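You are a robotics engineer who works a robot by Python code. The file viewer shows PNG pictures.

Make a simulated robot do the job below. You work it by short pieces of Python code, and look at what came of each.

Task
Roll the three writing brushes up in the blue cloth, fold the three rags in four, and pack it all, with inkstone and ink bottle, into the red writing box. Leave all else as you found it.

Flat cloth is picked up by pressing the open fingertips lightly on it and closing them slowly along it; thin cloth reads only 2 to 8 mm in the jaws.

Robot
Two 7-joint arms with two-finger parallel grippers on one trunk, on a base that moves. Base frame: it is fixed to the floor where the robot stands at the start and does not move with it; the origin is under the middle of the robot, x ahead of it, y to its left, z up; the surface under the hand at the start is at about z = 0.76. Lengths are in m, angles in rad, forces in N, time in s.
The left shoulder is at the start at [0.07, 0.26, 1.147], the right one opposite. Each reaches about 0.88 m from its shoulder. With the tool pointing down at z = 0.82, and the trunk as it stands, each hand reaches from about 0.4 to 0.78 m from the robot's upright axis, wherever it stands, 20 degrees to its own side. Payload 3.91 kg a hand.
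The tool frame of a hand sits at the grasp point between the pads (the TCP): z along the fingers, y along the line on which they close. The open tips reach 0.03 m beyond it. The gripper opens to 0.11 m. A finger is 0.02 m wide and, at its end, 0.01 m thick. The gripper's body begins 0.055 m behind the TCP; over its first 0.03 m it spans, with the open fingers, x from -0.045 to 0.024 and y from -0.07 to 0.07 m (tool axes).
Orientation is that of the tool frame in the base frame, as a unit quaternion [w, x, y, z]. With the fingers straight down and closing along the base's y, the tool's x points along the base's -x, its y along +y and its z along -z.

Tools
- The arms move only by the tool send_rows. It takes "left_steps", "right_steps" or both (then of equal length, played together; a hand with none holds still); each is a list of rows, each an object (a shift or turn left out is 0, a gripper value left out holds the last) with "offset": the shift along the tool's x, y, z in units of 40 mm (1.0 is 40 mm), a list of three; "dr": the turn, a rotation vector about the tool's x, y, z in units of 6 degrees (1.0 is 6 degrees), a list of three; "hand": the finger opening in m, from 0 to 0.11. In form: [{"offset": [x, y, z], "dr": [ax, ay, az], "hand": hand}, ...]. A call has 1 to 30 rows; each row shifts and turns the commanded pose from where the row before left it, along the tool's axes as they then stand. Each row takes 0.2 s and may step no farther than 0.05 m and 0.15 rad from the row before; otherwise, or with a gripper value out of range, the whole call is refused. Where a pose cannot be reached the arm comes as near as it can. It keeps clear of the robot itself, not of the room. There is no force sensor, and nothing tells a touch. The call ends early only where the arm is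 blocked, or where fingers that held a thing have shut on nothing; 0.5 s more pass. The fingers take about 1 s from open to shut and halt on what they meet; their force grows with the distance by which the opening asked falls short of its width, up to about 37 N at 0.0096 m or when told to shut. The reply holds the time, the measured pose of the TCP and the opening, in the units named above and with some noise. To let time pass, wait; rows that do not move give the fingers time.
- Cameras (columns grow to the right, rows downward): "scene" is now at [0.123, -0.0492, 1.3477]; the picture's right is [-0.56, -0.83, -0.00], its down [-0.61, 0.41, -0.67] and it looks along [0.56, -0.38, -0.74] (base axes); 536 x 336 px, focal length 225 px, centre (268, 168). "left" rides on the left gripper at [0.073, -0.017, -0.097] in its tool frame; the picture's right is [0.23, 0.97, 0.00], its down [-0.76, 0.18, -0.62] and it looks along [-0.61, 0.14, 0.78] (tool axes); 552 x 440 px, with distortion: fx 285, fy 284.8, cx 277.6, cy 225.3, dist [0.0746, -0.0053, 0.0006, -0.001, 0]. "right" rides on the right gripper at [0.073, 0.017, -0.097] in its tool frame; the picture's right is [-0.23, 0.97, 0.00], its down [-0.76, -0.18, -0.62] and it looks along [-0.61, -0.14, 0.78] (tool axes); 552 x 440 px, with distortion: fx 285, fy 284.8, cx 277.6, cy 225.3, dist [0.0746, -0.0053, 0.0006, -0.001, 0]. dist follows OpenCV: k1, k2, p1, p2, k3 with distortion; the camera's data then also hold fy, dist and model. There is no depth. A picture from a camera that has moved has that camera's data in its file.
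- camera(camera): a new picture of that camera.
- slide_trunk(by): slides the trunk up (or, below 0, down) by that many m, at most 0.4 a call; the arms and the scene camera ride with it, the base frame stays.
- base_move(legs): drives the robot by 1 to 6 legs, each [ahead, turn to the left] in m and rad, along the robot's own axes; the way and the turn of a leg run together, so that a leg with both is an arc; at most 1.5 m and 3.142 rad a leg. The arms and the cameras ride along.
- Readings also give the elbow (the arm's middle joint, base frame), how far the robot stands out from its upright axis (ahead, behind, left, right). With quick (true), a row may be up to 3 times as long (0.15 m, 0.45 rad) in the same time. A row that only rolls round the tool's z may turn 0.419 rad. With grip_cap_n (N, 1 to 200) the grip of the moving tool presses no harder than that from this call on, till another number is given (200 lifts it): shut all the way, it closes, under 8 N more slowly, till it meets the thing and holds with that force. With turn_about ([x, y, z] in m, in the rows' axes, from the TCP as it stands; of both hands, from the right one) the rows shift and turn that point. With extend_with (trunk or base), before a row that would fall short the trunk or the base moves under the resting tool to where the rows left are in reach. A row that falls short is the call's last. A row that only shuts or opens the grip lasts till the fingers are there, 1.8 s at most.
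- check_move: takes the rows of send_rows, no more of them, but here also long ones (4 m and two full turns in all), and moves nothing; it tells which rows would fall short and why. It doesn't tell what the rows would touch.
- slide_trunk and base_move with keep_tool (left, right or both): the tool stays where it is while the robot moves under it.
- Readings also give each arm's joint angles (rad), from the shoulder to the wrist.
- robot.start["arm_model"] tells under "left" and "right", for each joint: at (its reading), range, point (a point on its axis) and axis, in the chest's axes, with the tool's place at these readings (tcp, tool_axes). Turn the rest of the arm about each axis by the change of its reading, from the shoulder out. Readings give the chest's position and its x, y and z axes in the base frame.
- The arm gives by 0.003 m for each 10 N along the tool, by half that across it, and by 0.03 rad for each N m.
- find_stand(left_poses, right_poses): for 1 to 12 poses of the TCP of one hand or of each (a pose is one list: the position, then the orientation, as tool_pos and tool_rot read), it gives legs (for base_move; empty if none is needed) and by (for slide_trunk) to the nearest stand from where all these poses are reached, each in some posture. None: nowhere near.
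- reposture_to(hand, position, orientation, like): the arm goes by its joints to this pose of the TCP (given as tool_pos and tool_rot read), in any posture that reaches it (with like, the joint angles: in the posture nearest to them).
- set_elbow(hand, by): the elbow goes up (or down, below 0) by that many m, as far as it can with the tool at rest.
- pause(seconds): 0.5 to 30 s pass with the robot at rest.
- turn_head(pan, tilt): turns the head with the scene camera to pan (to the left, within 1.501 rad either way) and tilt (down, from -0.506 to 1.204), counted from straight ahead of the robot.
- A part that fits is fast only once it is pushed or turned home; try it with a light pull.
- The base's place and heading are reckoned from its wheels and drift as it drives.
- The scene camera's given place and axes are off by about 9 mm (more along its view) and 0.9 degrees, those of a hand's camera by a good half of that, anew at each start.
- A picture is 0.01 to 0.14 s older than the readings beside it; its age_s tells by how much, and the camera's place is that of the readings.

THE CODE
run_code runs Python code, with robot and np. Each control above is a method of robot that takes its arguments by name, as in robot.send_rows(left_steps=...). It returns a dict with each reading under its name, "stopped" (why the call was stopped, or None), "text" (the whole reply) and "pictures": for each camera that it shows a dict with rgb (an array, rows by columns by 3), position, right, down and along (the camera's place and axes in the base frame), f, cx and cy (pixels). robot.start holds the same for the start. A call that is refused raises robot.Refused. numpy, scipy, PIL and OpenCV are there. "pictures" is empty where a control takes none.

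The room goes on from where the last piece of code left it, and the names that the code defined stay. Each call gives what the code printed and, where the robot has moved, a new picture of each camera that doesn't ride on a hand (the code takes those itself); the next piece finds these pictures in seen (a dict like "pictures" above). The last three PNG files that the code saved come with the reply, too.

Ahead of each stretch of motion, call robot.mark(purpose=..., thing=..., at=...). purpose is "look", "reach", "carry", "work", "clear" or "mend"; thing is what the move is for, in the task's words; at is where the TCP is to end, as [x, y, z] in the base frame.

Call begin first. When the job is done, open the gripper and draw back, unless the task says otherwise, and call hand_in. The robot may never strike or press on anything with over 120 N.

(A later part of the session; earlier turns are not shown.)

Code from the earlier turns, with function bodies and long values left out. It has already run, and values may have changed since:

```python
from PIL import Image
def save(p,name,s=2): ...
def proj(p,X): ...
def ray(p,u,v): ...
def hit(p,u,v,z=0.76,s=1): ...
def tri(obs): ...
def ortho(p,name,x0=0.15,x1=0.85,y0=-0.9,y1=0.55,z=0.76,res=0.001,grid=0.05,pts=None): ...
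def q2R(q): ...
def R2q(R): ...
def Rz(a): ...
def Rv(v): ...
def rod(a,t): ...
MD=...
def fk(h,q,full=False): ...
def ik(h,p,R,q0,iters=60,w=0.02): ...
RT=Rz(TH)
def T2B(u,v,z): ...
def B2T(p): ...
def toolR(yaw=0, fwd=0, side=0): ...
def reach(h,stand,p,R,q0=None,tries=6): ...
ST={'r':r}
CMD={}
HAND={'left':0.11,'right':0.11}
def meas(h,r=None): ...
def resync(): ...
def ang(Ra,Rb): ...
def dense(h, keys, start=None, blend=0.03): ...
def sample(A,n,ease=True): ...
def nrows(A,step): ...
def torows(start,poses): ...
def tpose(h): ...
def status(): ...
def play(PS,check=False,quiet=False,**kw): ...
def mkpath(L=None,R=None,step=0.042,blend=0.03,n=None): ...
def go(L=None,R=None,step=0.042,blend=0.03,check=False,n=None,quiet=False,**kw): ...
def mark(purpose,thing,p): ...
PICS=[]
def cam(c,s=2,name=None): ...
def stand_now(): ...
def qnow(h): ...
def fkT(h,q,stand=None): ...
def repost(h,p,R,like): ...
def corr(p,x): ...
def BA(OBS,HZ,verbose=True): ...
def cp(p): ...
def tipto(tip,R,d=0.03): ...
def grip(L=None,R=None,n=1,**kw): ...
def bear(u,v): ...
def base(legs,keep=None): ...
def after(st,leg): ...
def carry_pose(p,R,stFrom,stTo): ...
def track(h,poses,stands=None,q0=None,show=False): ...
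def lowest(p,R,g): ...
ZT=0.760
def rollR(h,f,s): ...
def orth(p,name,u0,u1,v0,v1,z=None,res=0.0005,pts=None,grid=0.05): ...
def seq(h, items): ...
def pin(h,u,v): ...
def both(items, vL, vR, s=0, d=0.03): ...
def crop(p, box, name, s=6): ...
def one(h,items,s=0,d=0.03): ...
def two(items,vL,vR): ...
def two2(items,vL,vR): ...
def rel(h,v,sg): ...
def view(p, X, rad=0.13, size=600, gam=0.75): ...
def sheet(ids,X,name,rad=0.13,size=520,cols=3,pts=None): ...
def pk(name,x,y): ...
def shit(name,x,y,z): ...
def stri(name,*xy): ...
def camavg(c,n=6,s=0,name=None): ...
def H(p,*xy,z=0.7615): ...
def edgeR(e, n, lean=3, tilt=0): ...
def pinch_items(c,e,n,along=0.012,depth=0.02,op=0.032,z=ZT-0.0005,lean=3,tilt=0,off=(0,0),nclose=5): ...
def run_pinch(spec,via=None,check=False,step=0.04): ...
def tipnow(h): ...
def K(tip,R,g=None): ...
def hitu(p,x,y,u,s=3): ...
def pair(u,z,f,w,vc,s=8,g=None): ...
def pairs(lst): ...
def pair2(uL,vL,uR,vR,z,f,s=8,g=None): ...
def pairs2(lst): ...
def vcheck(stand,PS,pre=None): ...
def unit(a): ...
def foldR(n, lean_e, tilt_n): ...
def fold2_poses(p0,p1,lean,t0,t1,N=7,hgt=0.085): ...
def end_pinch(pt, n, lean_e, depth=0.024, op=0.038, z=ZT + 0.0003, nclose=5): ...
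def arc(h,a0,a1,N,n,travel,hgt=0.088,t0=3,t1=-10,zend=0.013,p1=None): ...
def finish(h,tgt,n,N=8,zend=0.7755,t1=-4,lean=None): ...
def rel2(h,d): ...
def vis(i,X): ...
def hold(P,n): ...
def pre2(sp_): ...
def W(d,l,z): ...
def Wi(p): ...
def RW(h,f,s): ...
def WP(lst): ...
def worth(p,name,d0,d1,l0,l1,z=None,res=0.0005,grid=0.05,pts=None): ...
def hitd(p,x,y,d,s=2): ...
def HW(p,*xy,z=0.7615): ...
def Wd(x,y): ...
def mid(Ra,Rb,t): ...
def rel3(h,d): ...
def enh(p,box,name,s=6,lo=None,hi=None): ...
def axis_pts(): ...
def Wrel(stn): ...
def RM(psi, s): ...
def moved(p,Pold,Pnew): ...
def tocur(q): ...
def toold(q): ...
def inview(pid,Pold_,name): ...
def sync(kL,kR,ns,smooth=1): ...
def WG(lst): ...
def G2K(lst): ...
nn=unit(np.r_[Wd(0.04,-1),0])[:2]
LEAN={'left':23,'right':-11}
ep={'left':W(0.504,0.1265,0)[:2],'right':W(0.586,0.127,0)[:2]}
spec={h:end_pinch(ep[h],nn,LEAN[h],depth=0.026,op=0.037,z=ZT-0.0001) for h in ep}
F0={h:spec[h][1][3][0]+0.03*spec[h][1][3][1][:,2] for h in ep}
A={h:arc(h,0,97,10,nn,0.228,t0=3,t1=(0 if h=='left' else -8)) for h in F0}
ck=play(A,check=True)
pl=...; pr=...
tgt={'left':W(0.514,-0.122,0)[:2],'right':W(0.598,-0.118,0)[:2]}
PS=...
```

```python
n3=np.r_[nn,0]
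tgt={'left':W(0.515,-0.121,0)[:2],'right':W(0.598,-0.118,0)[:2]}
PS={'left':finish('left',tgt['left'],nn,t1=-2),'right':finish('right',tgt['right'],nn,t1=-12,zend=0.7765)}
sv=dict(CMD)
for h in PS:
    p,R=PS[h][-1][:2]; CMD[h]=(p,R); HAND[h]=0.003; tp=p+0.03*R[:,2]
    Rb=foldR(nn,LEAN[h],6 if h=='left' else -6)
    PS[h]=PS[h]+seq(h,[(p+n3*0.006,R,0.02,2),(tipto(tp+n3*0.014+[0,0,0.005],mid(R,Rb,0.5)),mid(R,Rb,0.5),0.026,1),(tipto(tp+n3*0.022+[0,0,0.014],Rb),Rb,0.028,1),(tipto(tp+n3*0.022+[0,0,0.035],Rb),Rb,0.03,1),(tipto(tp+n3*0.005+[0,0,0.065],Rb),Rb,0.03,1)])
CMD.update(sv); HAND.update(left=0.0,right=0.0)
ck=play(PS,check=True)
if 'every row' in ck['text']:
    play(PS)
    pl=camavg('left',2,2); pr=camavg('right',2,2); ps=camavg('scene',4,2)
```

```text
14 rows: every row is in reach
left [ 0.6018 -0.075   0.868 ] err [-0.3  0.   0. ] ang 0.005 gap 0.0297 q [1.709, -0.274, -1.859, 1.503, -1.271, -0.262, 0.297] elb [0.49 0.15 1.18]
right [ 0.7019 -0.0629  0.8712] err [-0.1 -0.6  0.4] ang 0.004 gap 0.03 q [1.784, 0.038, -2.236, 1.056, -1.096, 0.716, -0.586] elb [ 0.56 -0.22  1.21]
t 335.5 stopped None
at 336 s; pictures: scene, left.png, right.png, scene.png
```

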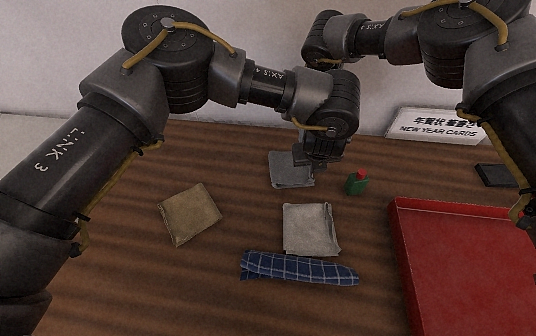

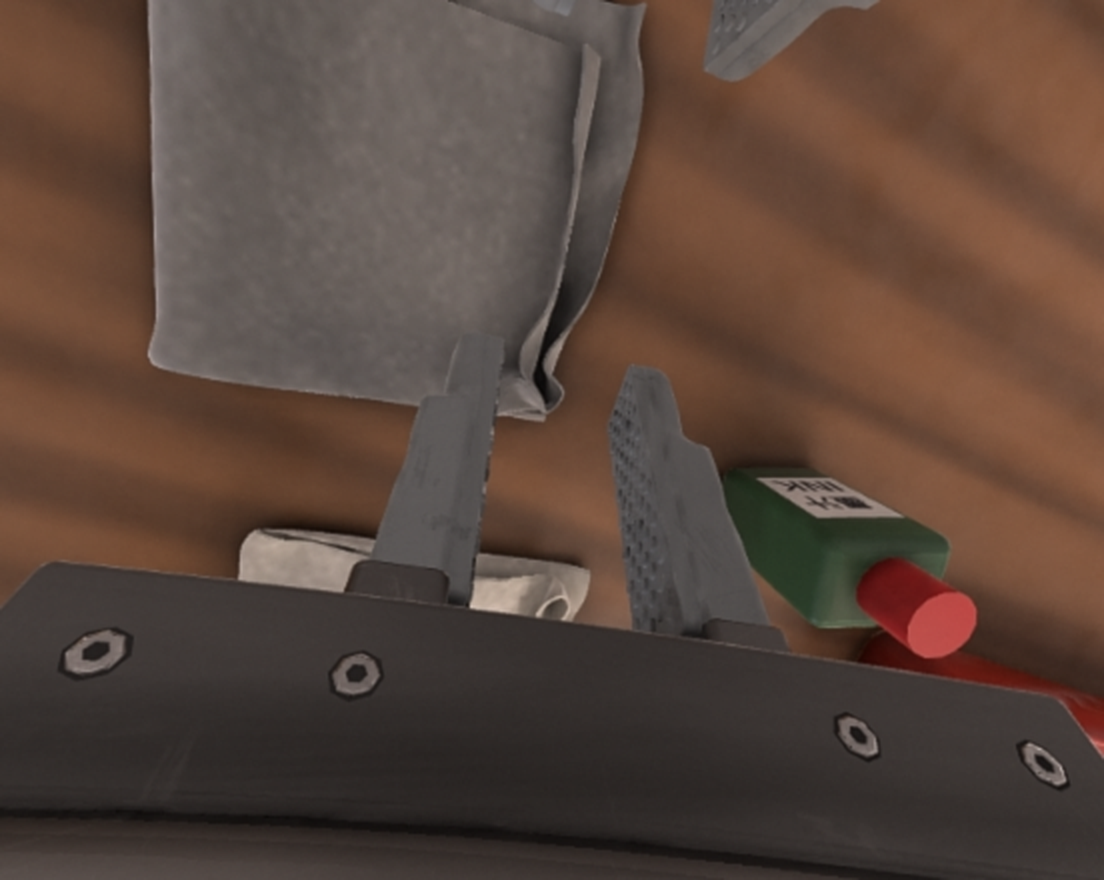

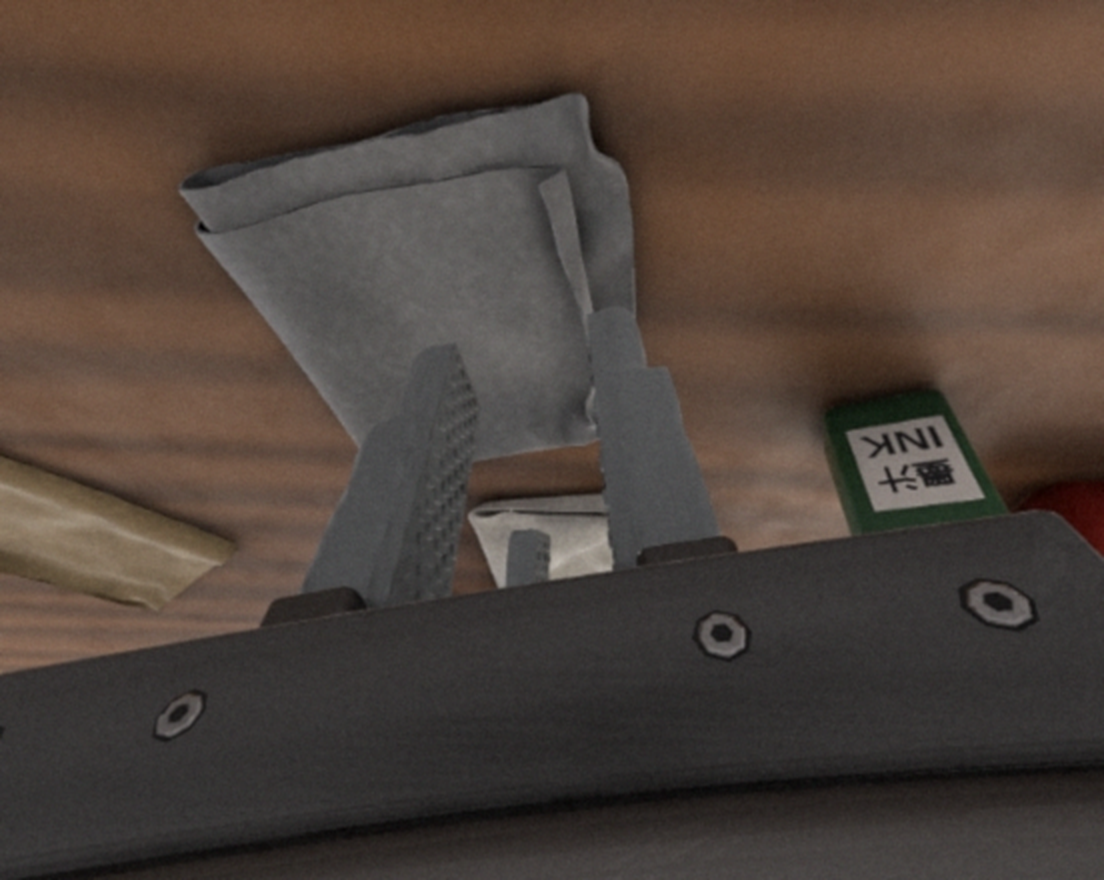

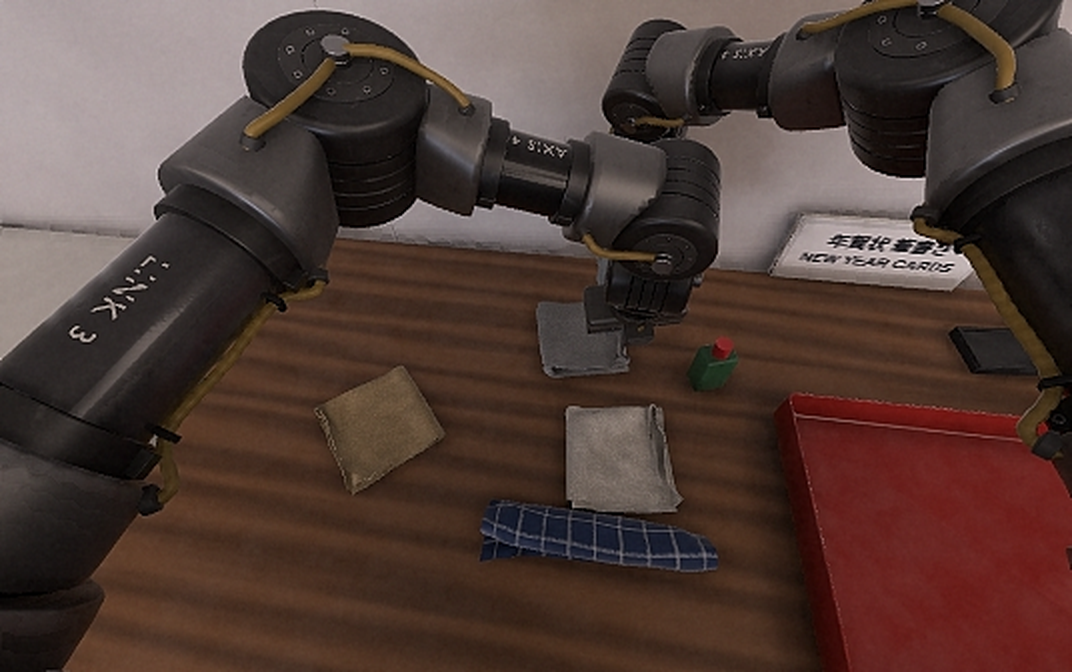

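```python
ps=camavg('scene',8); orth(ps,'o_s.png',0.15,0.85,-0.78,0.40,res=0.001,grid=0.05)
orth(ps,'o_s2.png',0.17,0.62,-0.60,-0.25,z=0.81,res=0.0006,grid=0.05)
orth(pr,'o_r.png',0.52,0.76,-0.26,0.1,z=0.768,res=0.0004,grid=0.02)
print(np.round(cp(ps)['position'],3))
```

```text
[ 0.223 -0.01   1.341]
at 336 s; pictures: o_s.png, o_s2.png, o_r.png
```

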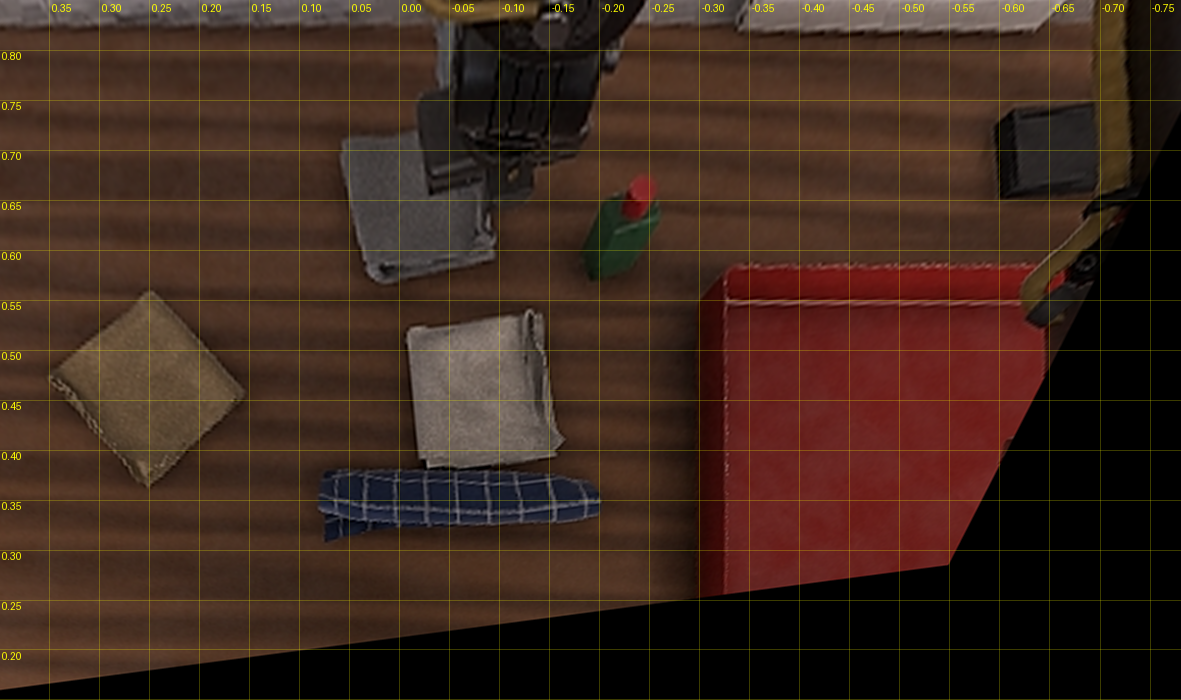

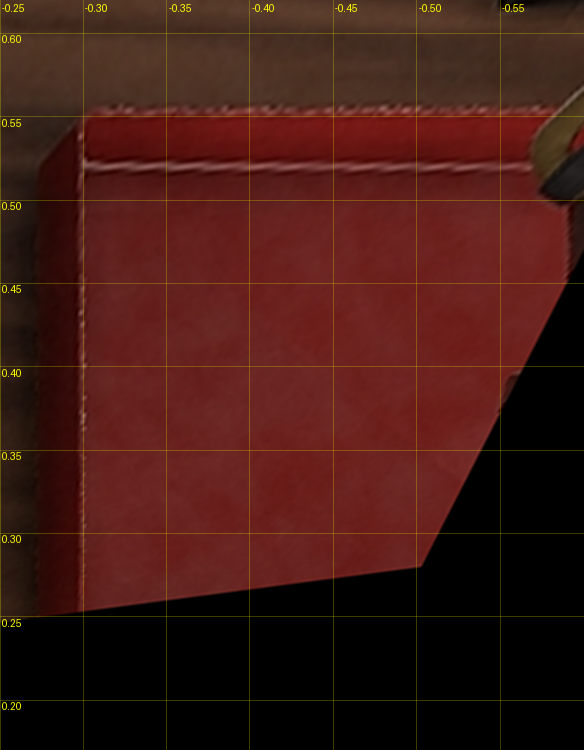

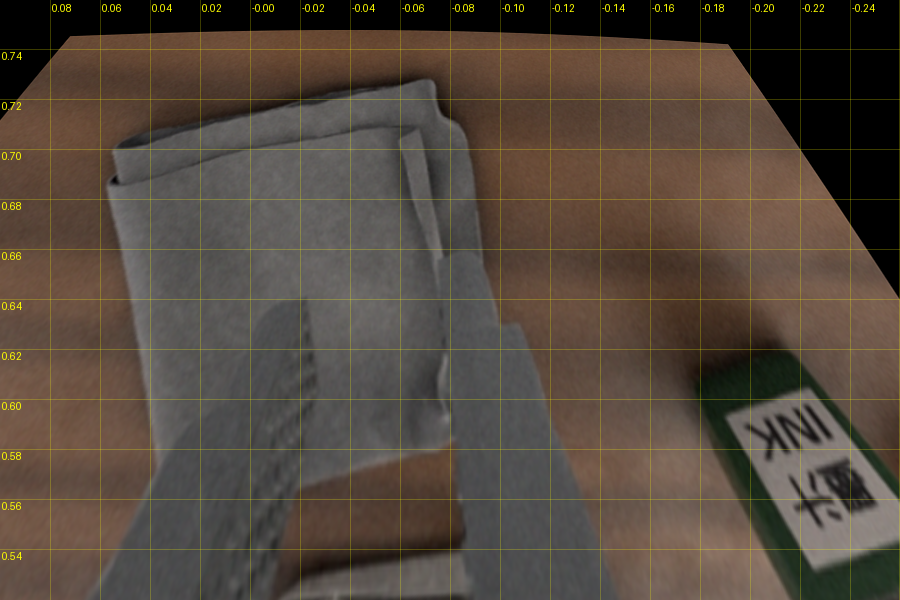

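```python
for i in (0,3): print(i,PICS[i]['cam'],PICS[i]['t'],np.round(PICS[i]['position'],2),np.round(PICS[i]['along'],2))
p0=dict(robot.start['pictures']['scene']); p0['cam']='scene'
for k in('position','right','down','along'): p0[k]=RT.T@np.array(p0[k])
save(p0,'s0.png',2); save(PICS[0],'s1.png',2); orth(p0,'o_s.png',0.12,0.86,-0.85,-0.2,z=0.81,res=0.0008)
```

```text
0 scene 0 [ 0.13 -0.03  1.35] [ 0.62 -0.27 -0.74]
3 scene 0 [0.11 0.04 1.33] [ 0.39  0.23 -0.89]
at 336 s; pictures: s0.png, s1.png, o_s.png
```

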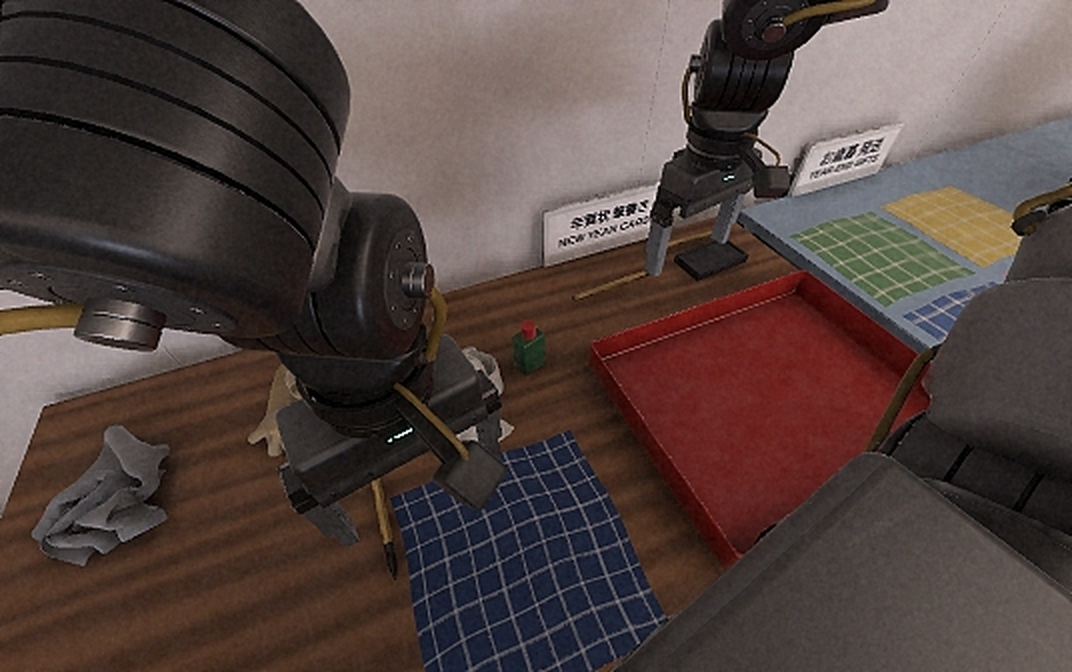

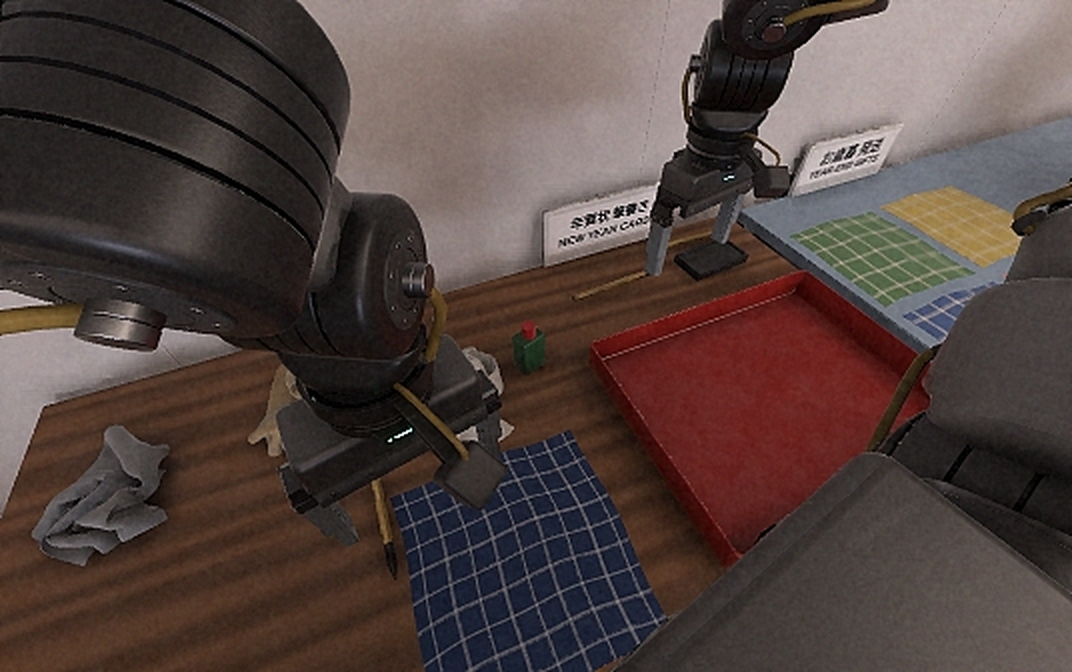

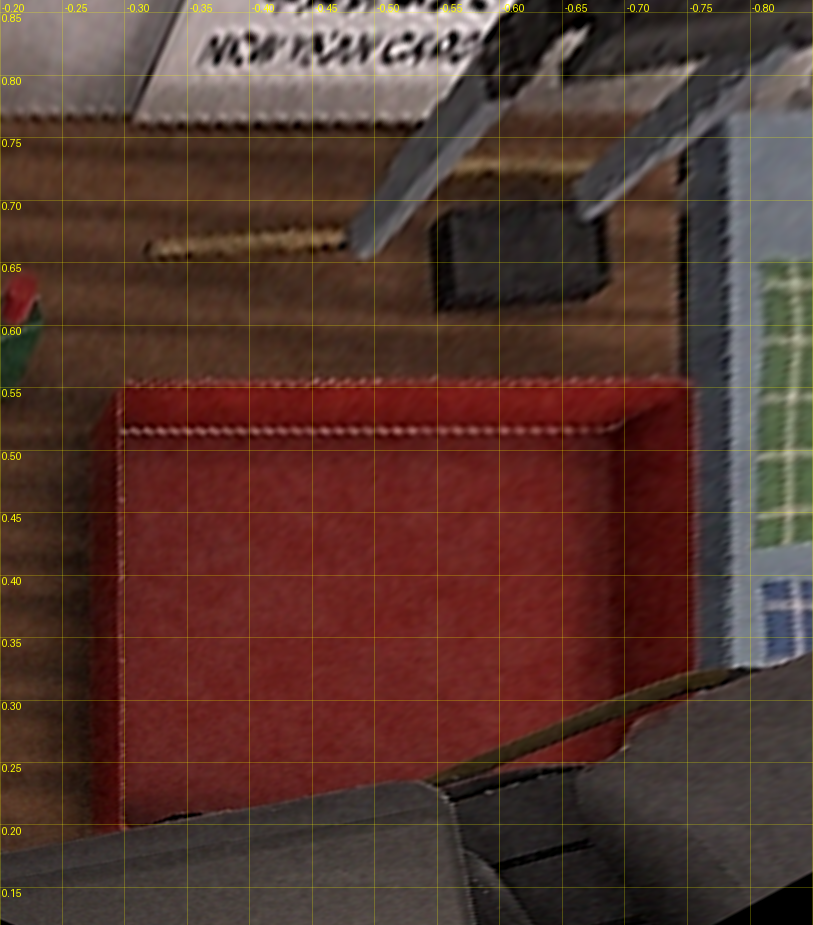

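```python
status()
```

```text
left [ 0.6018 -0.075   0.868 ] err [-0.3  0.   0. ] ang 0.005 gap 0.0297 q [1.709, -0.274, -1.859, 1.503, -1.271, -0.262, 0.297] elb [0.49 0.15 1.18]
right [ 0.7019 -0.0629  0.8712] err [-0.1 -0.6  0.4] ang 0.004 gap 0.03 q [1.784, 0.038, -2.236, 1.056, -1.096, 0.716, -0.586] elb [ 0.56 -0.22  1.21]
t 335.5 stopped None
at 336 s; pictures: none, as the robot has not moved
```

```python
ps=camavg('scene',6,2,'scene.png'); pl=camavg('left',3,2,'left.png'); pr=camavg('right',3,2,'right.png')
print(ps['position'],ps['along'])
```

```text
[ 0.2149448  -0.01212824  1.335     ] [ 0.57692143  0.07169711 -0.8136    ]
at 336 s; pictures: scene.png, left.png, right.png
```

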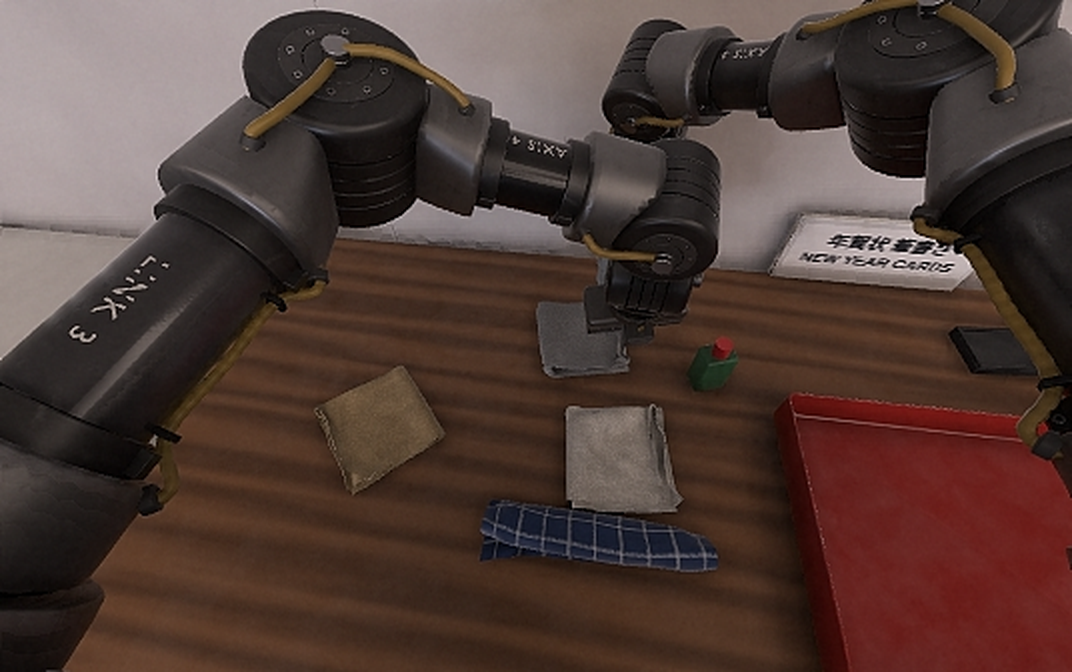

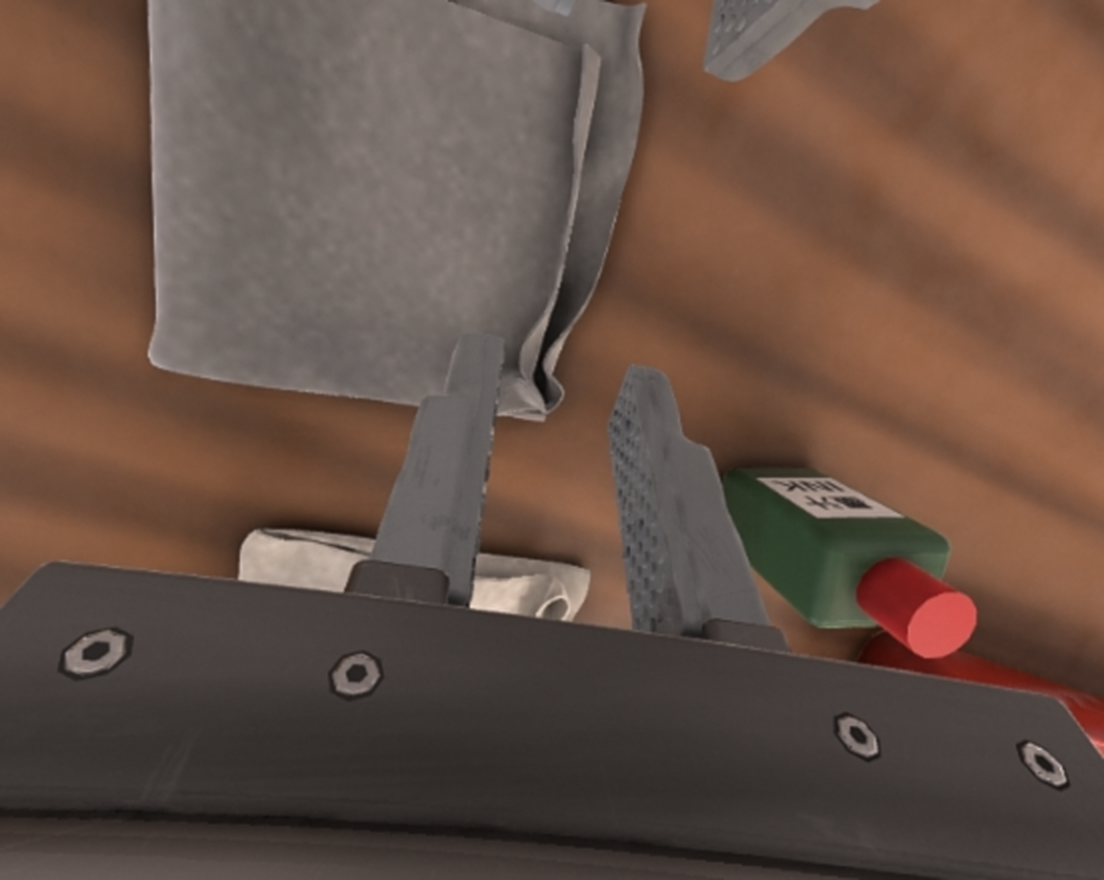

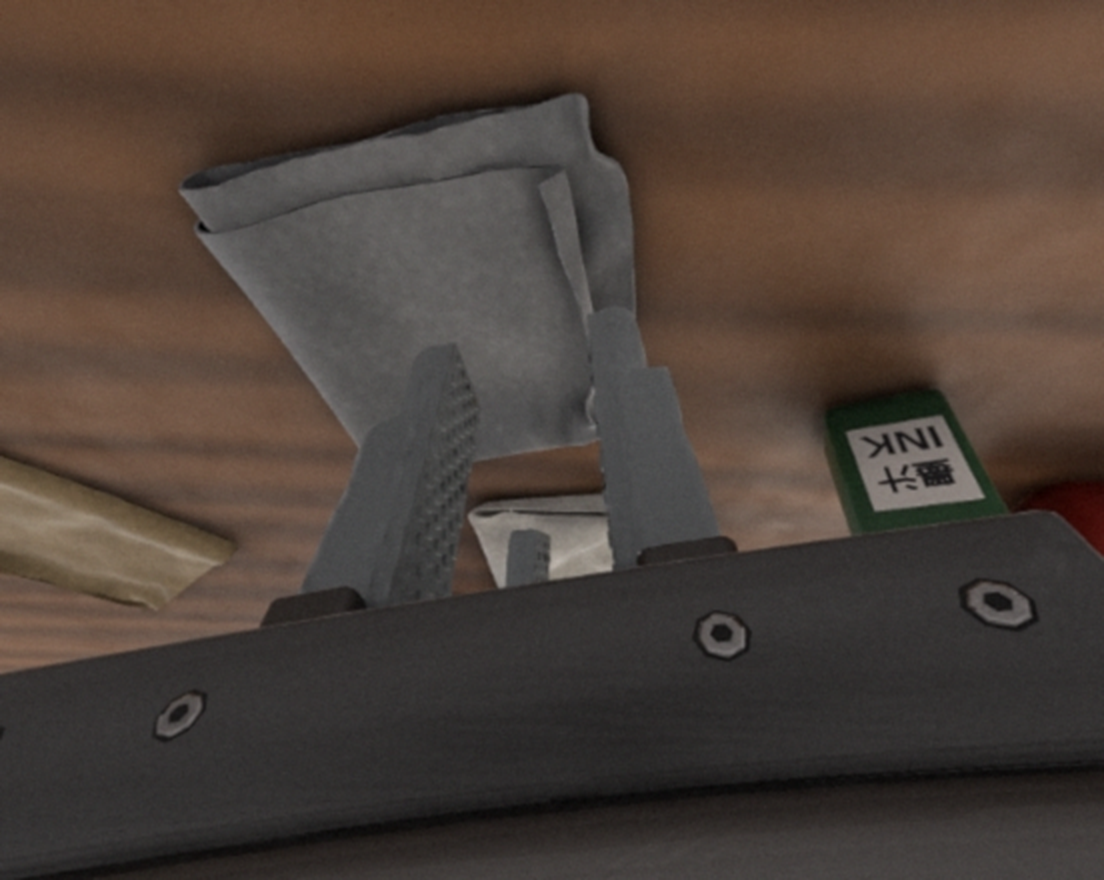

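```python
print('F2 left cam',H(pl,(150,20),(154,200),(150,355),z=0.765))
print('F2 right cam',H(pr,(183,186),(198,230),(280,340),(355,443),z=0.765))
print('right edge',H(pl,(642,10),(630,180),(562,395),z=0.763),H(pr,(585,97),(628,180),z=0.763))
orth(pr,'o1.png',0.53,0.76,-0.13,0.11,z=0.765,res=0.0003,grid=0.02)
orth(ps,'o2.png',0.15,0.85,-0.80,0.40,z=0.765,res=0.001,grid=0.05)
# bottle
print('cap top',tri([(cp(pl),942,622,2),(cp(ps),723,344,2)]))
```

```text
F2 left cam [[0.6601, 0.0526], [0.6149, 0.0436], [0.5682, 0.0354]]
F2 right cam [[0.7, 0.0551], [0.6852, 0.0585], [0.6381, 0.0504], [0.5732, 0.0397]]
right edge [[0.7296, -0.0733], [0.6845, -0.0907], [0.6047, -0.098]] [[0.7258, -0.0732], [0.7031, -0.0869]]
cap top (array([ 0.59220146, -0.20532209,  0.85268424]), [np.float64(0.0014), np.float64(0.0014)])
at 336 s; pictures: o1.png, o2.png
```

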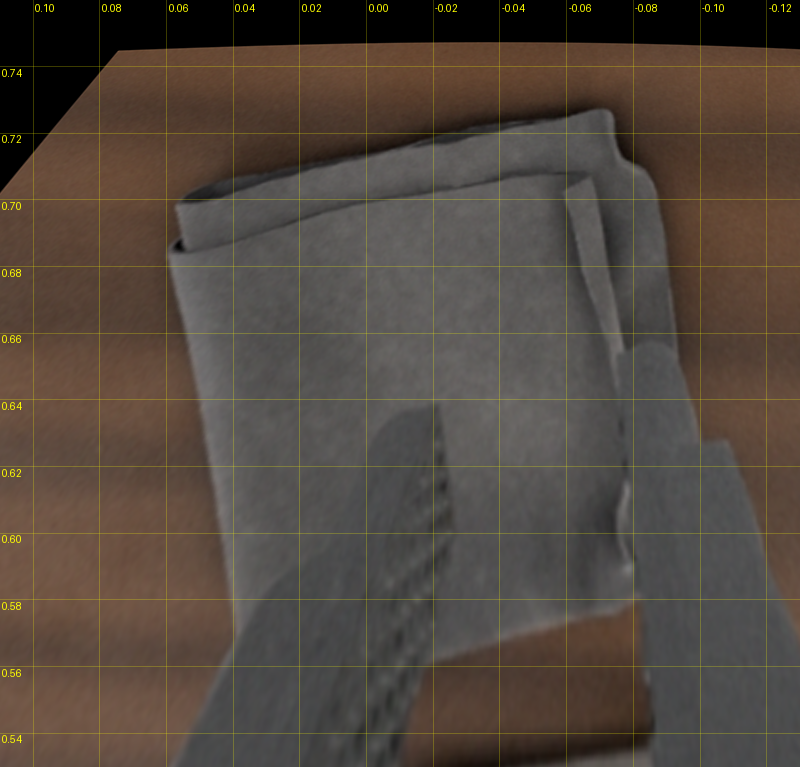

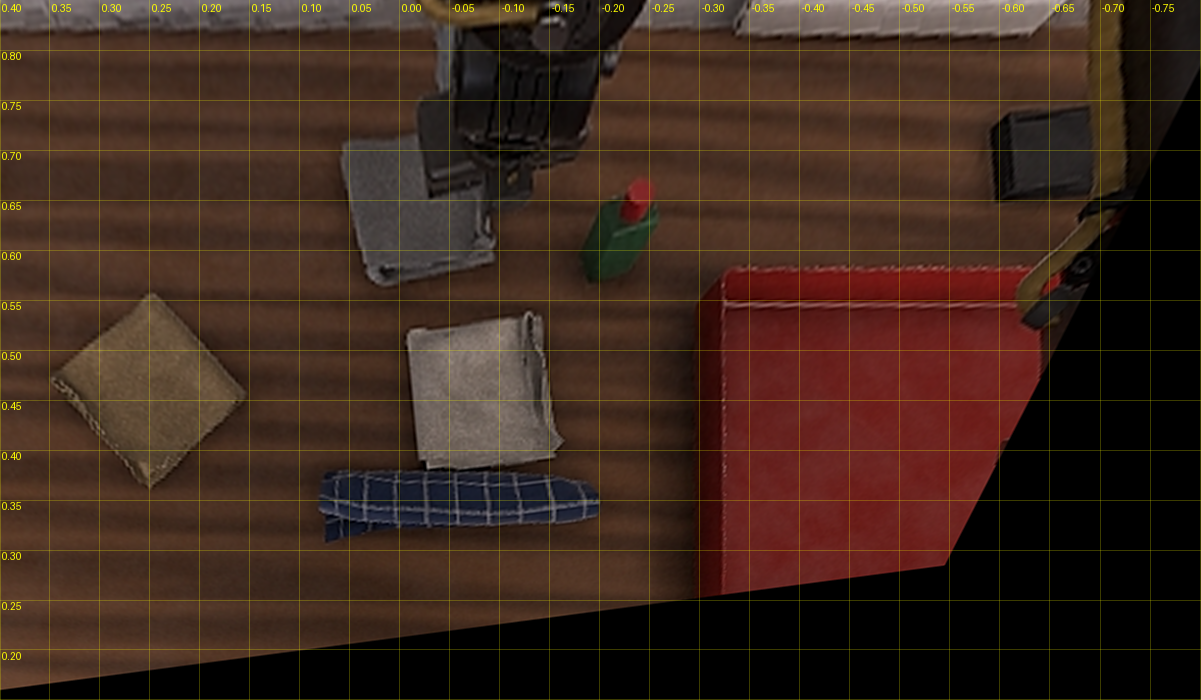

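```python
def nR(n,lean_n=0,lean_e=0,cam_side=None):
    # closing axis along n; camera along cam_side (2-vector); lean_n: fingers point along +n; lean_e: fingers point toward the camera side
    n3=unit([n[0],n[1],0]); x=np.array([-n3[1],n3[0],0]); cs=np.array([*(cam_side if cam_side is not None else (1,0)),0.]); x=x*np.sign(x@cs); z=np.array([0,0,-1.]); R=np.array([x,np.cross(z,x),z]).T
    return Rv(np.cross(z,n3)*np.radians(lean_n))@Rv(np.cross(z,x)*np.radians(lean_e))@R
def f2_pinch(pt,n,depth=0.03,op=0.046,z=ZT+0.002,lean=6,lean_e=0,cs=None,nclose=6):
    n3=unit([n[0],n[1],0]); R=nR(n,lean,lean_e,cs); z=z+0.009*abs(np.sin(np.radians(lean_e)))
    t0=np.array([pt[0],pt[1],z])+n3*(depth-op/2); t1=t0+n3*(op/2-0.005)
    pre=(tipto(t0+[0,0,0.04],R),R,op)
    it=[(tipto(t0+[0,0,0.014],R),R,op,1),(tipto(t0+[0,0,0.004],R),R,op,1),(tipto(t0,R),R,op,1),(tipto(t1,R),R,0.006,nclose),(None,None,0.0,2)]
    return pre,it
nG=(0.175,-0.985)
specG=f2_pinch((0.625,0.046),nG)
RG=specG[0][1]
Rb=nR((-1,0),0,0,(0,-1))
keys=[specG[0],specG[1][2][:3],K((0.632,-0.01,0.85),nR(nG,0)),K((0.63,-0.05,0.95),nR(nG,0)),K((0.58,-0.2,1.02),toolR(170)),K((0.46,-0.5,1.0),toolR(130)),K((0.26,-0.66,0.96),Rb),K((0.235,-0.66,0.89),Rb),K((0.27,-0.66,0.83),nR((-1,0),20,0,(0,-1))),K((0.35,-0.66,0.78),nR((-1,0),45,0,(0,-1)))]
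A=dense('right',keys); P=sample(A,50)
o=track('right',P,show=True)
nT=(-0.68,0.73)
specT=f2_pinch((0.507,0.203),nT)
o=track('left',sample(dense('left',[K((0.48,0.27,0.88),specT[0][1]),specT[0],specT[1][2][:3]]),12),show=True)
```

```text
[ 0.692 -0.048  0.866] [ 1.76  0.03 -2.17  1.09 -1.14  0.62 -0.55] 0.0 0.0 0.32 5
[ 0.675 -0.025  0.857] [ 1.75 -0.   -2.11  1.15 -1.17  0.5  -0.46] 0.0 0.0 0.29 5
[ 0.658 -0.002  0.848] [ 1.74 -0.05 -2.08  1.2  -1.19  0.41 -0.37] 0.0 0.0 0.28 5
[0.642 0.02  0.84 ] [ 1.72 -0.11 -2.07  1.22 -1.21  0.33 -0.29] 0.0 0.0 0.26 5
[0.63  0.037 0.826] [ 1.7  -0.17 -2.07  1.21 -1.22  0.28 -0.24] 0.0 0.0 0.24 2
[0.626 0.04  0.808] [ 1.66 -0.18 -2.07  1.2  -1.22  0.24 -0.23] 0.0 0.0 0.22 2
[0.627 0.032 0.81 ] [ 1.66 -0.14 -2.05  1.24 -1.21  0.22 -0.23] 0.0 0.0 0.25 5
[0.629 0.017 0.834] [ 1.71 -0.07 -2.02  1.34 -1.21  0.23 -0.21] 0.0 0.0 0.26 5
[0.63  0.002 0.859] [ 1.76 -0.   -2.    1.42 -1.2   0.25 -0.2 ] 0.0 0.0 0.27 5
[ 0.631 -0.011  0.885] [ 1.82  0.05 -1.99  1.49 -1.19  0.28 -0.19] 0.0 0.0 0.28 5
[ 0.631 -0.023  0.913] [ 1.88  0.09 -1.99  1.54 -1.19  0.32 -0.17] 0.0 0.0 0.28 5
[ 0.631 -0.034  0.94 ] [ 1.95  0.12 -2.    1.58 -1.19  0.37 -0.17] 0.0 0.0 0.28 5
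[ 0.63  -0.047  0.967] [ 2.01  0.15 -2.01  1.62 -1.19  0.42 -0.16] 0.0 0.0 0.28 5
[ 0.625 -0.066  0.986] [ 2.06  0.2  -2.01  1.68 -1.19  0.45 -0.13] 0.0 0.0 0.28 5
[ 0.616 -0.091  0.999] [ 2.11  0.26 -2.01  1.76 -1.19  0.45 -0.06] 0.0 0.0 0.28 5
[ 0.608 -0.116  1.011] [ 2.15  0.33 -2.02  1.83 -1.19  0.46 -0.  ] 0.0 0.0 0.27 5
[ 0.599 -0.142  1.023] [ 2.19  0.4  -2.03  1.9  -1.2   0.47  0.05] 0.0 0.0 0.26 5
[ 0.591 -0.168  1.035] [ 2.23  0.46 -2.03  1.95 -1.22  0.49  0.09] 0.0 0.0 0.25 5
[ 0.582 -0.194  1.045] [ 2.28  0.53 -2.04  2.01 -1.24  0.5   0.13] 0.0 0.0 0.23 5
[ 0.572 -0.221  1.048] [ 2.31  0.6  -2.06  2.06 -1.26  0.5   0.17] 0.0 0.0 0.21 5
[ 0.56  -0.249  1.047] [ 2.33  0.68 -2.07  2.12 -1.28  0.49  0.21] 0.0 0.0 0.19 5
[ 0.549 -0.277  1.045] [ 2.36  0.76 -2.09  2.17 -1.31  0.49  0.24] 0.0 0.0 0.16 5
[ 0.538 -0.304  1.043] [ 2.39  0.83 -2.11  2.22 -1.34  0.48  0.26] 0.0 0.0 0.12 5
[ 0.527 -0.332  1.041] [ 2.43  0.91 -2.13  2.25 -1.38  0.48  0.27] 0.0 0.0 0.08 5
[ 0.516 -0.36   1.039] [ 2.47  0.99 -2.16  2.27 -1.43  0.47  0.27] 0.0 0.0 0.03 5
[ 0.505 -0.387  1.038] [ 2.58  1.05 -2.29  2.28 -1.44  0.47  0.26] 0.0 0.0 0.03 5
[ 0.494 -0.415  1.036] [ 2.72  1.1  -2.45  2.29 -1.44  0.47  0.23] 0.0 0.0 0.03 5
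[ 0.483 -0.443  1.034] [ 2.79  1.12 -2.54  2.29 -1.44  0.45  0.25] 0.015 0.003 0.03 3
[ 0.472 -0.471  1.032] [ 2.76  1.13 -2.54  2.29 -1.44  0.42  0.32] 0.043 0.009 0.03 3
[ 0.458 -0.496  1.029] [ 2.74  1.15 -2.54  2.31 -1.44  0.39  0.39] 0.071 0.015 0.03 3
[ 0.438 -0.517  1.026] [ 2.74  1.16 -2.54  2.37 -1.44  0.38  0.52] 0.096 0.031 0.03 3
[ 0.415 -0.536  1.021] [ 2.77  1.15 -2.54  2.48 -1.44  0.38  0.71] 0.118 0.065 0.03 3
[ 0.392 -0.554  1.016] [ 2.73  1.16 -2.54  2.48 -1.44  0.37  0.79] 0.141 0.077 0.03 3
[ 0.369 -0.573  1.012] [ 2.69  1.17 -2.54  2.48 -1.44  0.36  0.87] 0.165 0.097 0.03 3
[ 0.346 -0.591  1.007] [ 2.63  1.18 -2.54  2.48 -1.44  0.33  0.94] 0.189 0.121 0.03 3
[ 0.323 -0.609  1.003] [ 2.56  1.21 -2.54  2.48 -1.44  0.27  1.02] 0.213 0.146 0.03 3
[ 0.3   -0.628  0.998] [ 2.45  1.25 -2.54  2.48 -1.44  0.17  1.08] 0.236 0.168 0.03 3
[ 0.277 -0.646  0.993] [ 2.23  1.38 -2.54  2.48 -1.44 -0.1   1.1 ] 0.258 0.171 0.03 3
[ 0.259 -0.657  0.98 ] [ 1.08  2.3  -1.15  2.11 -1.44  0.29  0.01] 0.0 0.0 0.03 5
[ 0.248 -0.66   0.955] [ 0.94  2.35 -1.28  2.12 -1.19  0.27  0.01] 0.0 0.0 0.22 2
[ 0.241 -0.66   0.929] [ 0.89  2.34 -1.38  2.13 -1.07  0.22  0.01] 0.0 0.0 0.23 2
[ 0.244 -0.66   0.908] [ 0.8   2.27 -1.4   2.11 -1.02  0.18  0.05] 0.0 0.0 0.29 2
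[ 0.256 -0.66   0.891] [ 0.67  2.18 -1.34  2.07 -1.02  0.18  0.11] 0.0 0.0 0.39 2
[ 0.268 -0.66   0.874] [ 0.51  2.08 -1.24  2.02 -1.05  0.19  0.17] 0.0 0.0 0.41 5
[ 0.283 -0.66   0.859] [ 0.33  1.99 -1.09  1.95 -1.11  0.21  0.2 ] 0.0 0.0 0.35 5
[ 0.301 -0.66   0.845] [ 0.08  1.9  -0.85  1.85 -1.21  0.25  0.21] 0.0 0.0 0.26 5
[ 0.321 -0.66   0.833] [-0.3   1.85 -0.47  1.73 -1.3   0.29  0.2 ] 0.0 0.0 0.16 5
[ 0.341 -0.66   0.82 ] [-0.8   1.93 -0.14  1.61 -1.24  0.42  0.2 ] 0.0 0.0 0.23 5
[ 0.361 -0.66   0.807] [-1.1   2.1  -0.07  1.5  -1.1   0.6   0.23] 0.0 0.0 0.05 1
[ 0.371 -0.66   0.801] [-1.12  2.24 -0.28  1.54 -0.83  0.73  0.36] 0.016 0.021 0.03 1
[ 0.593 -0.049  0.871] [ 1.75 -0.23 -1.89  1.59 -1.25 -0.21  0.38] 0.0 0.0 0.18 2
[ 0.578 -0.006  0.876] [ 1.8  -0.14 -1.92  1.73 -1.23 -0.14  0.49] 0.0 0.0 0.24 5
[0.563 0.037 0.882] [ 1.85 -0.04 -1.96  1.85 -1.2  -0.09  0.57] 0.0 0.0 0.26 5
[0.548 0.08  0.887] [ 1.88  0.06 -1.98  1.95 -1.18 -0.04  0.62] 0.0 0.0 0.28 5
[0.533 0.124 0.892] [ 1.91  0.16 -2.01  2.03 -1.17  0.01  0.66] 0.0 0.0 0.29 5
[0.517 0.167 0.898] [ 1.94  0.27 -2.03  2.09 -1.17  0.06  0.66] 0.0 0.0 0.29 5
[0.502 0.21  0.903] [ 1.96  0.39 -2.05  2.14 -1.19  0.12  0.65] 0.0 0.0 0.28 5
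[0.488 0.25  0.906] [ 1.98  0.49 -2.08  2.16 -1.21  0.17  0.62] 0.0 0.0 0.26 5
[0.489 0.249 0.887] [ 1.93  0.48 -2.09  2.13 -1.2   0.15  0.63] 0.0 0.0 0.26 5
[0.499 0.222 0.852] [ 1.83  0.4  -2.08  2.05 -1.18  0.09  0.65] 0.0 0.0 0.28 5
[0.504 0.206 0.814] [ 1.73  0.35 -2.09  1.98 -1.17  0.03  0.64] 0.0 0.0 0.29 5
[0.504 0.206 0.792] [ 1.68  0.34 -2.09  1.94 -1.17 -0.01  0.61] 0.0 0.0 0.29 5
at 336 s; pictures: none, as the robot has not moved
```

```python
print(MD['right']['rng'])
am=robot.start['arm_model']['right']; print(am)
def ck(PS):
    return robot.check_move(**{h+'_steps':torows(CMD[h],PS[h]) for h in PS})['text']
Lk=[K((0.48,0.27,0.88),specT[0][1])]
def test(keys,n=28):
    PR=sample(dense('right',keys),n); PL=hold(sample(dense('left',Lk),3),n)
    return ck({'left':PL,'right':PR})
print(test(keys))
```

```text
[[-1.15192  2.96706]
 [-0.40143  2.56563]
 [-2.56563  2.56563]
 [ 0.03491  2.51327]
 [-1.46608  1.46608]
 [-2.00713  2.00713]
 [-3.00197  3.00197]]
{'at': [-0.41207, 2.25497, 0.31521, 2.008, -1.11527, 0.47351, 2.37278], 'range': [[-1.15192, 2.96706], [-0.40143, 2.56563], [-2.56563, 2.56563], [0.03491, 2.51327], [-1.46608, 1.46608], [-2.00713, 2.00713], [-3.00197, 3.00197]], 'point': [[0.0698, -0.1875, 0.0001], [0.0698, -0.2599, 0.0001], [0.0986, -0.3478, 0.0659], [0.1956, -0.547, 0.2144], [0.3939, -0.4488, 0.1379], [0.4194, -0.4734, 0.069], [0.4195, -0.4735, 0.014]], 'axis': [[0.0, -1.0, 0.0003], [-0.9164, 0.0001, 0.4003], [0.253, -0.7748, 0.5794], [0.0108, 0.6011, 0.7991], [0.6388, -0.619, 0.457], [0.6956, 0.7184, 0.0007], [0.0013, -0.0003, -1.0]], 'slides': [False, False, False, False, False, False, False], 'tcp': [0.4197, -0.4735, -0.121], 'tool_axes': [[-1.0, 0.0005, -0.0013], [0.0005, 1.0, -0.0003], [0.0013, -0.0003, -1.0]]}
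right hand would fall short: row 16, 17, 18, 19, 20, 21, 22, 23, 24, 25, 26, 27, 28 (row 16: joint 3, 5 at its end (1 is at the shoulder); short by 0.026 m and 0.052 rad; another posture of the arm reaches the last pose; with extend_with the robot looks for a place from which the rows are in reach)
at 336 s; pictures: scene
```

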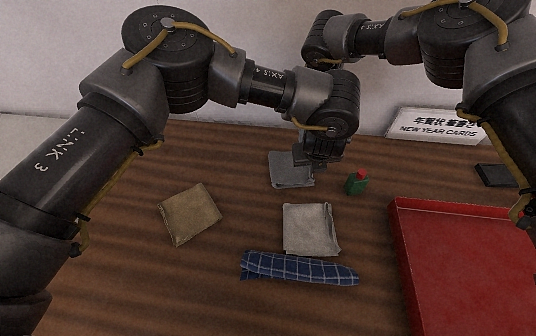

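```python
r=ST['r']; print({k:v for k,v in r.items() if k not in('pictures','text')})
print(len(PICS))
print(robot.start['text'][:1500])
# which earlier pictures look toward the robot's column
for p in PICS:
    if p['cam']!='scene':
        uv=proj(cp(p),np.array([[0.0,0.0,0.75]]))[0]; d=(np.array([0,0,0.75])-p['position']); 
        if d@p['along']/np.linalg.norm(d)>0.6 and 0<uv[0]<552 and 0<uv[1]<290: print(p['id'],p['cam'],p['t'],np.round(p['position'],2),np.round(p['along'],2),np.round(uv))
```

```text
{'stopped': None, 'time_s': 335.5, 'left_tool_pos': [0.579, -0.1804, 0.868], 'left_tool_rot': [0.049, 0.978, 0.014, 0.2], 'left_finger_gap': 0.0297, 'left_joint angles': [1.709, -0.274, -1.859, 1.503, -1.271, -0.262, 0.297], 'left_elbow': [0.51, 0.063, 1.185], 'right_tool_pos': [0.6797, -0.1862, 0.8712], 'right_tool_rot': [-0.053, 0.994, 0.011, -0.095], 'right_finger_gap': 0.03, 'right_joint angles': [1.784, 0.038, -2.236, 1.056, -1.096, 0.716, -0.586], 'right_elbow': [0.51, -0.317, 1.206], "left joints allow a turn about the tool's z of": [2.269, -2.793], "right joints allow a turn about the tool's z of": [3.84, -2.618], 'trunk travel left (down, up)': [-0.655, 0.285], 'robot x, y, heading': [0.0816, -0.0418, -0.05], 'stands out': [0.73, 0.28, 0.33, 0.33], 'chest position': [0.0795, -0.0429, 1.1446], 'chest axes': [[0.9985, -0.0548, -0.0001], [0.0548, 0.9985, -0.0001], [0.0001, 0.0001, 1.0]], 'head pan, tilt': [0.0, 0.949]}
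248
time_s: 0.0
left_tool_pos: [0.3107, -0.0585, 1.0405]
left_tool_rot: [-0.001, -0.001, 1.0, 0.001]
left_finger_gap: 0.1099
left_joint angles: [2.11, -0.154, -1.489, 2.026, -1.309, 0.471, -2.445]
left_elbow: [0.386, 0.171, 1.339]
right_tool_pos: [0.42, -0.474, 1.026]
right_tool_rot: [0.001, 0.0, 1.0, 0.0]
right_finger_gap: 0.1099
right_joint angles: [-0.412, 2.255, 0.316, 2.007, -1.115, 0.473, 2.374]
right_elbow: [0.196, -0.547, 1.362]
trunk travel left (down, up): [-0.657, 0.283]
robot x, y, heading: [0.0004, -0.0008, 0.005]
stands out: [0.47, 0.28, 0.32, 0.63]
chest position: [0.0002, -0.0004, 1.1474]
chest axes: [[1.0, 0.0, -0.0001], [0.0, 1.0, 0.0003], [0.0001, -0.0003, 1.0]]
head pan, tilt: [-0.592, 0.833]
16 left 25.0 [0.44 0.05 1.03] [-0.46  0.42 -0.78] [526. 270.]
47 right 64.3 [ 0.42 -0.26  0.89] [-0.18  0.79 -0.59] [549.  85.]
206 right 277.1 [ 0.72 -0.12  1.  ] [-0.91  0.42 -0.07] [333. 131.]
207 right 277.1 [ 0.72 -0.12  1.  ] [-0.91  0.42 -0.07] [334. 131.]
at 336 s; pictures: none, as the robot has not moved
```

```python
def gam(p,name,s=2,g=0.6):
    im=Image.fromarray(p['rgb']); im=im.resize((im.width*s,im.height*s),Image.LANCZOS); a=(np.asarray(im)/255.)**g; Image.fromarray((a*255).astype(np.uint8)).save(name)
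gam(PICS[206],'a.png'); gam(PICS[16],'b.png')
sc=[(p['id'],p['t'],np.round(p['position'],2).tolist(),np.round(p['along'],2).tolist()) for p in PICS if p['cam']=='scene']
last=None
for s in sc:
    if last is None or np.linalg.norm(np.array(s[3])-last)>0.1: print(s); last=np.array(s[3])
```

```text
(0, 0, [0.13, -0.03, 1.35], [0.62, -0.27, -0.74])
(3, 0, [0.11, 0.04, 1.33], [0.39, 0.23, -0.89])
(25, 43.4, [-0.0, -0.08, 1.34], [0.58, 0.01, -0.81])
(98, 142.4, [0.08, -0.03, 1.33], [0.54, 0.22, -0.81])
(190, 260.8, [0.21, -0.01, 1.34], [0.57, 0.09, -0.81])
at 336 s; pictures: a.png, b.png
```

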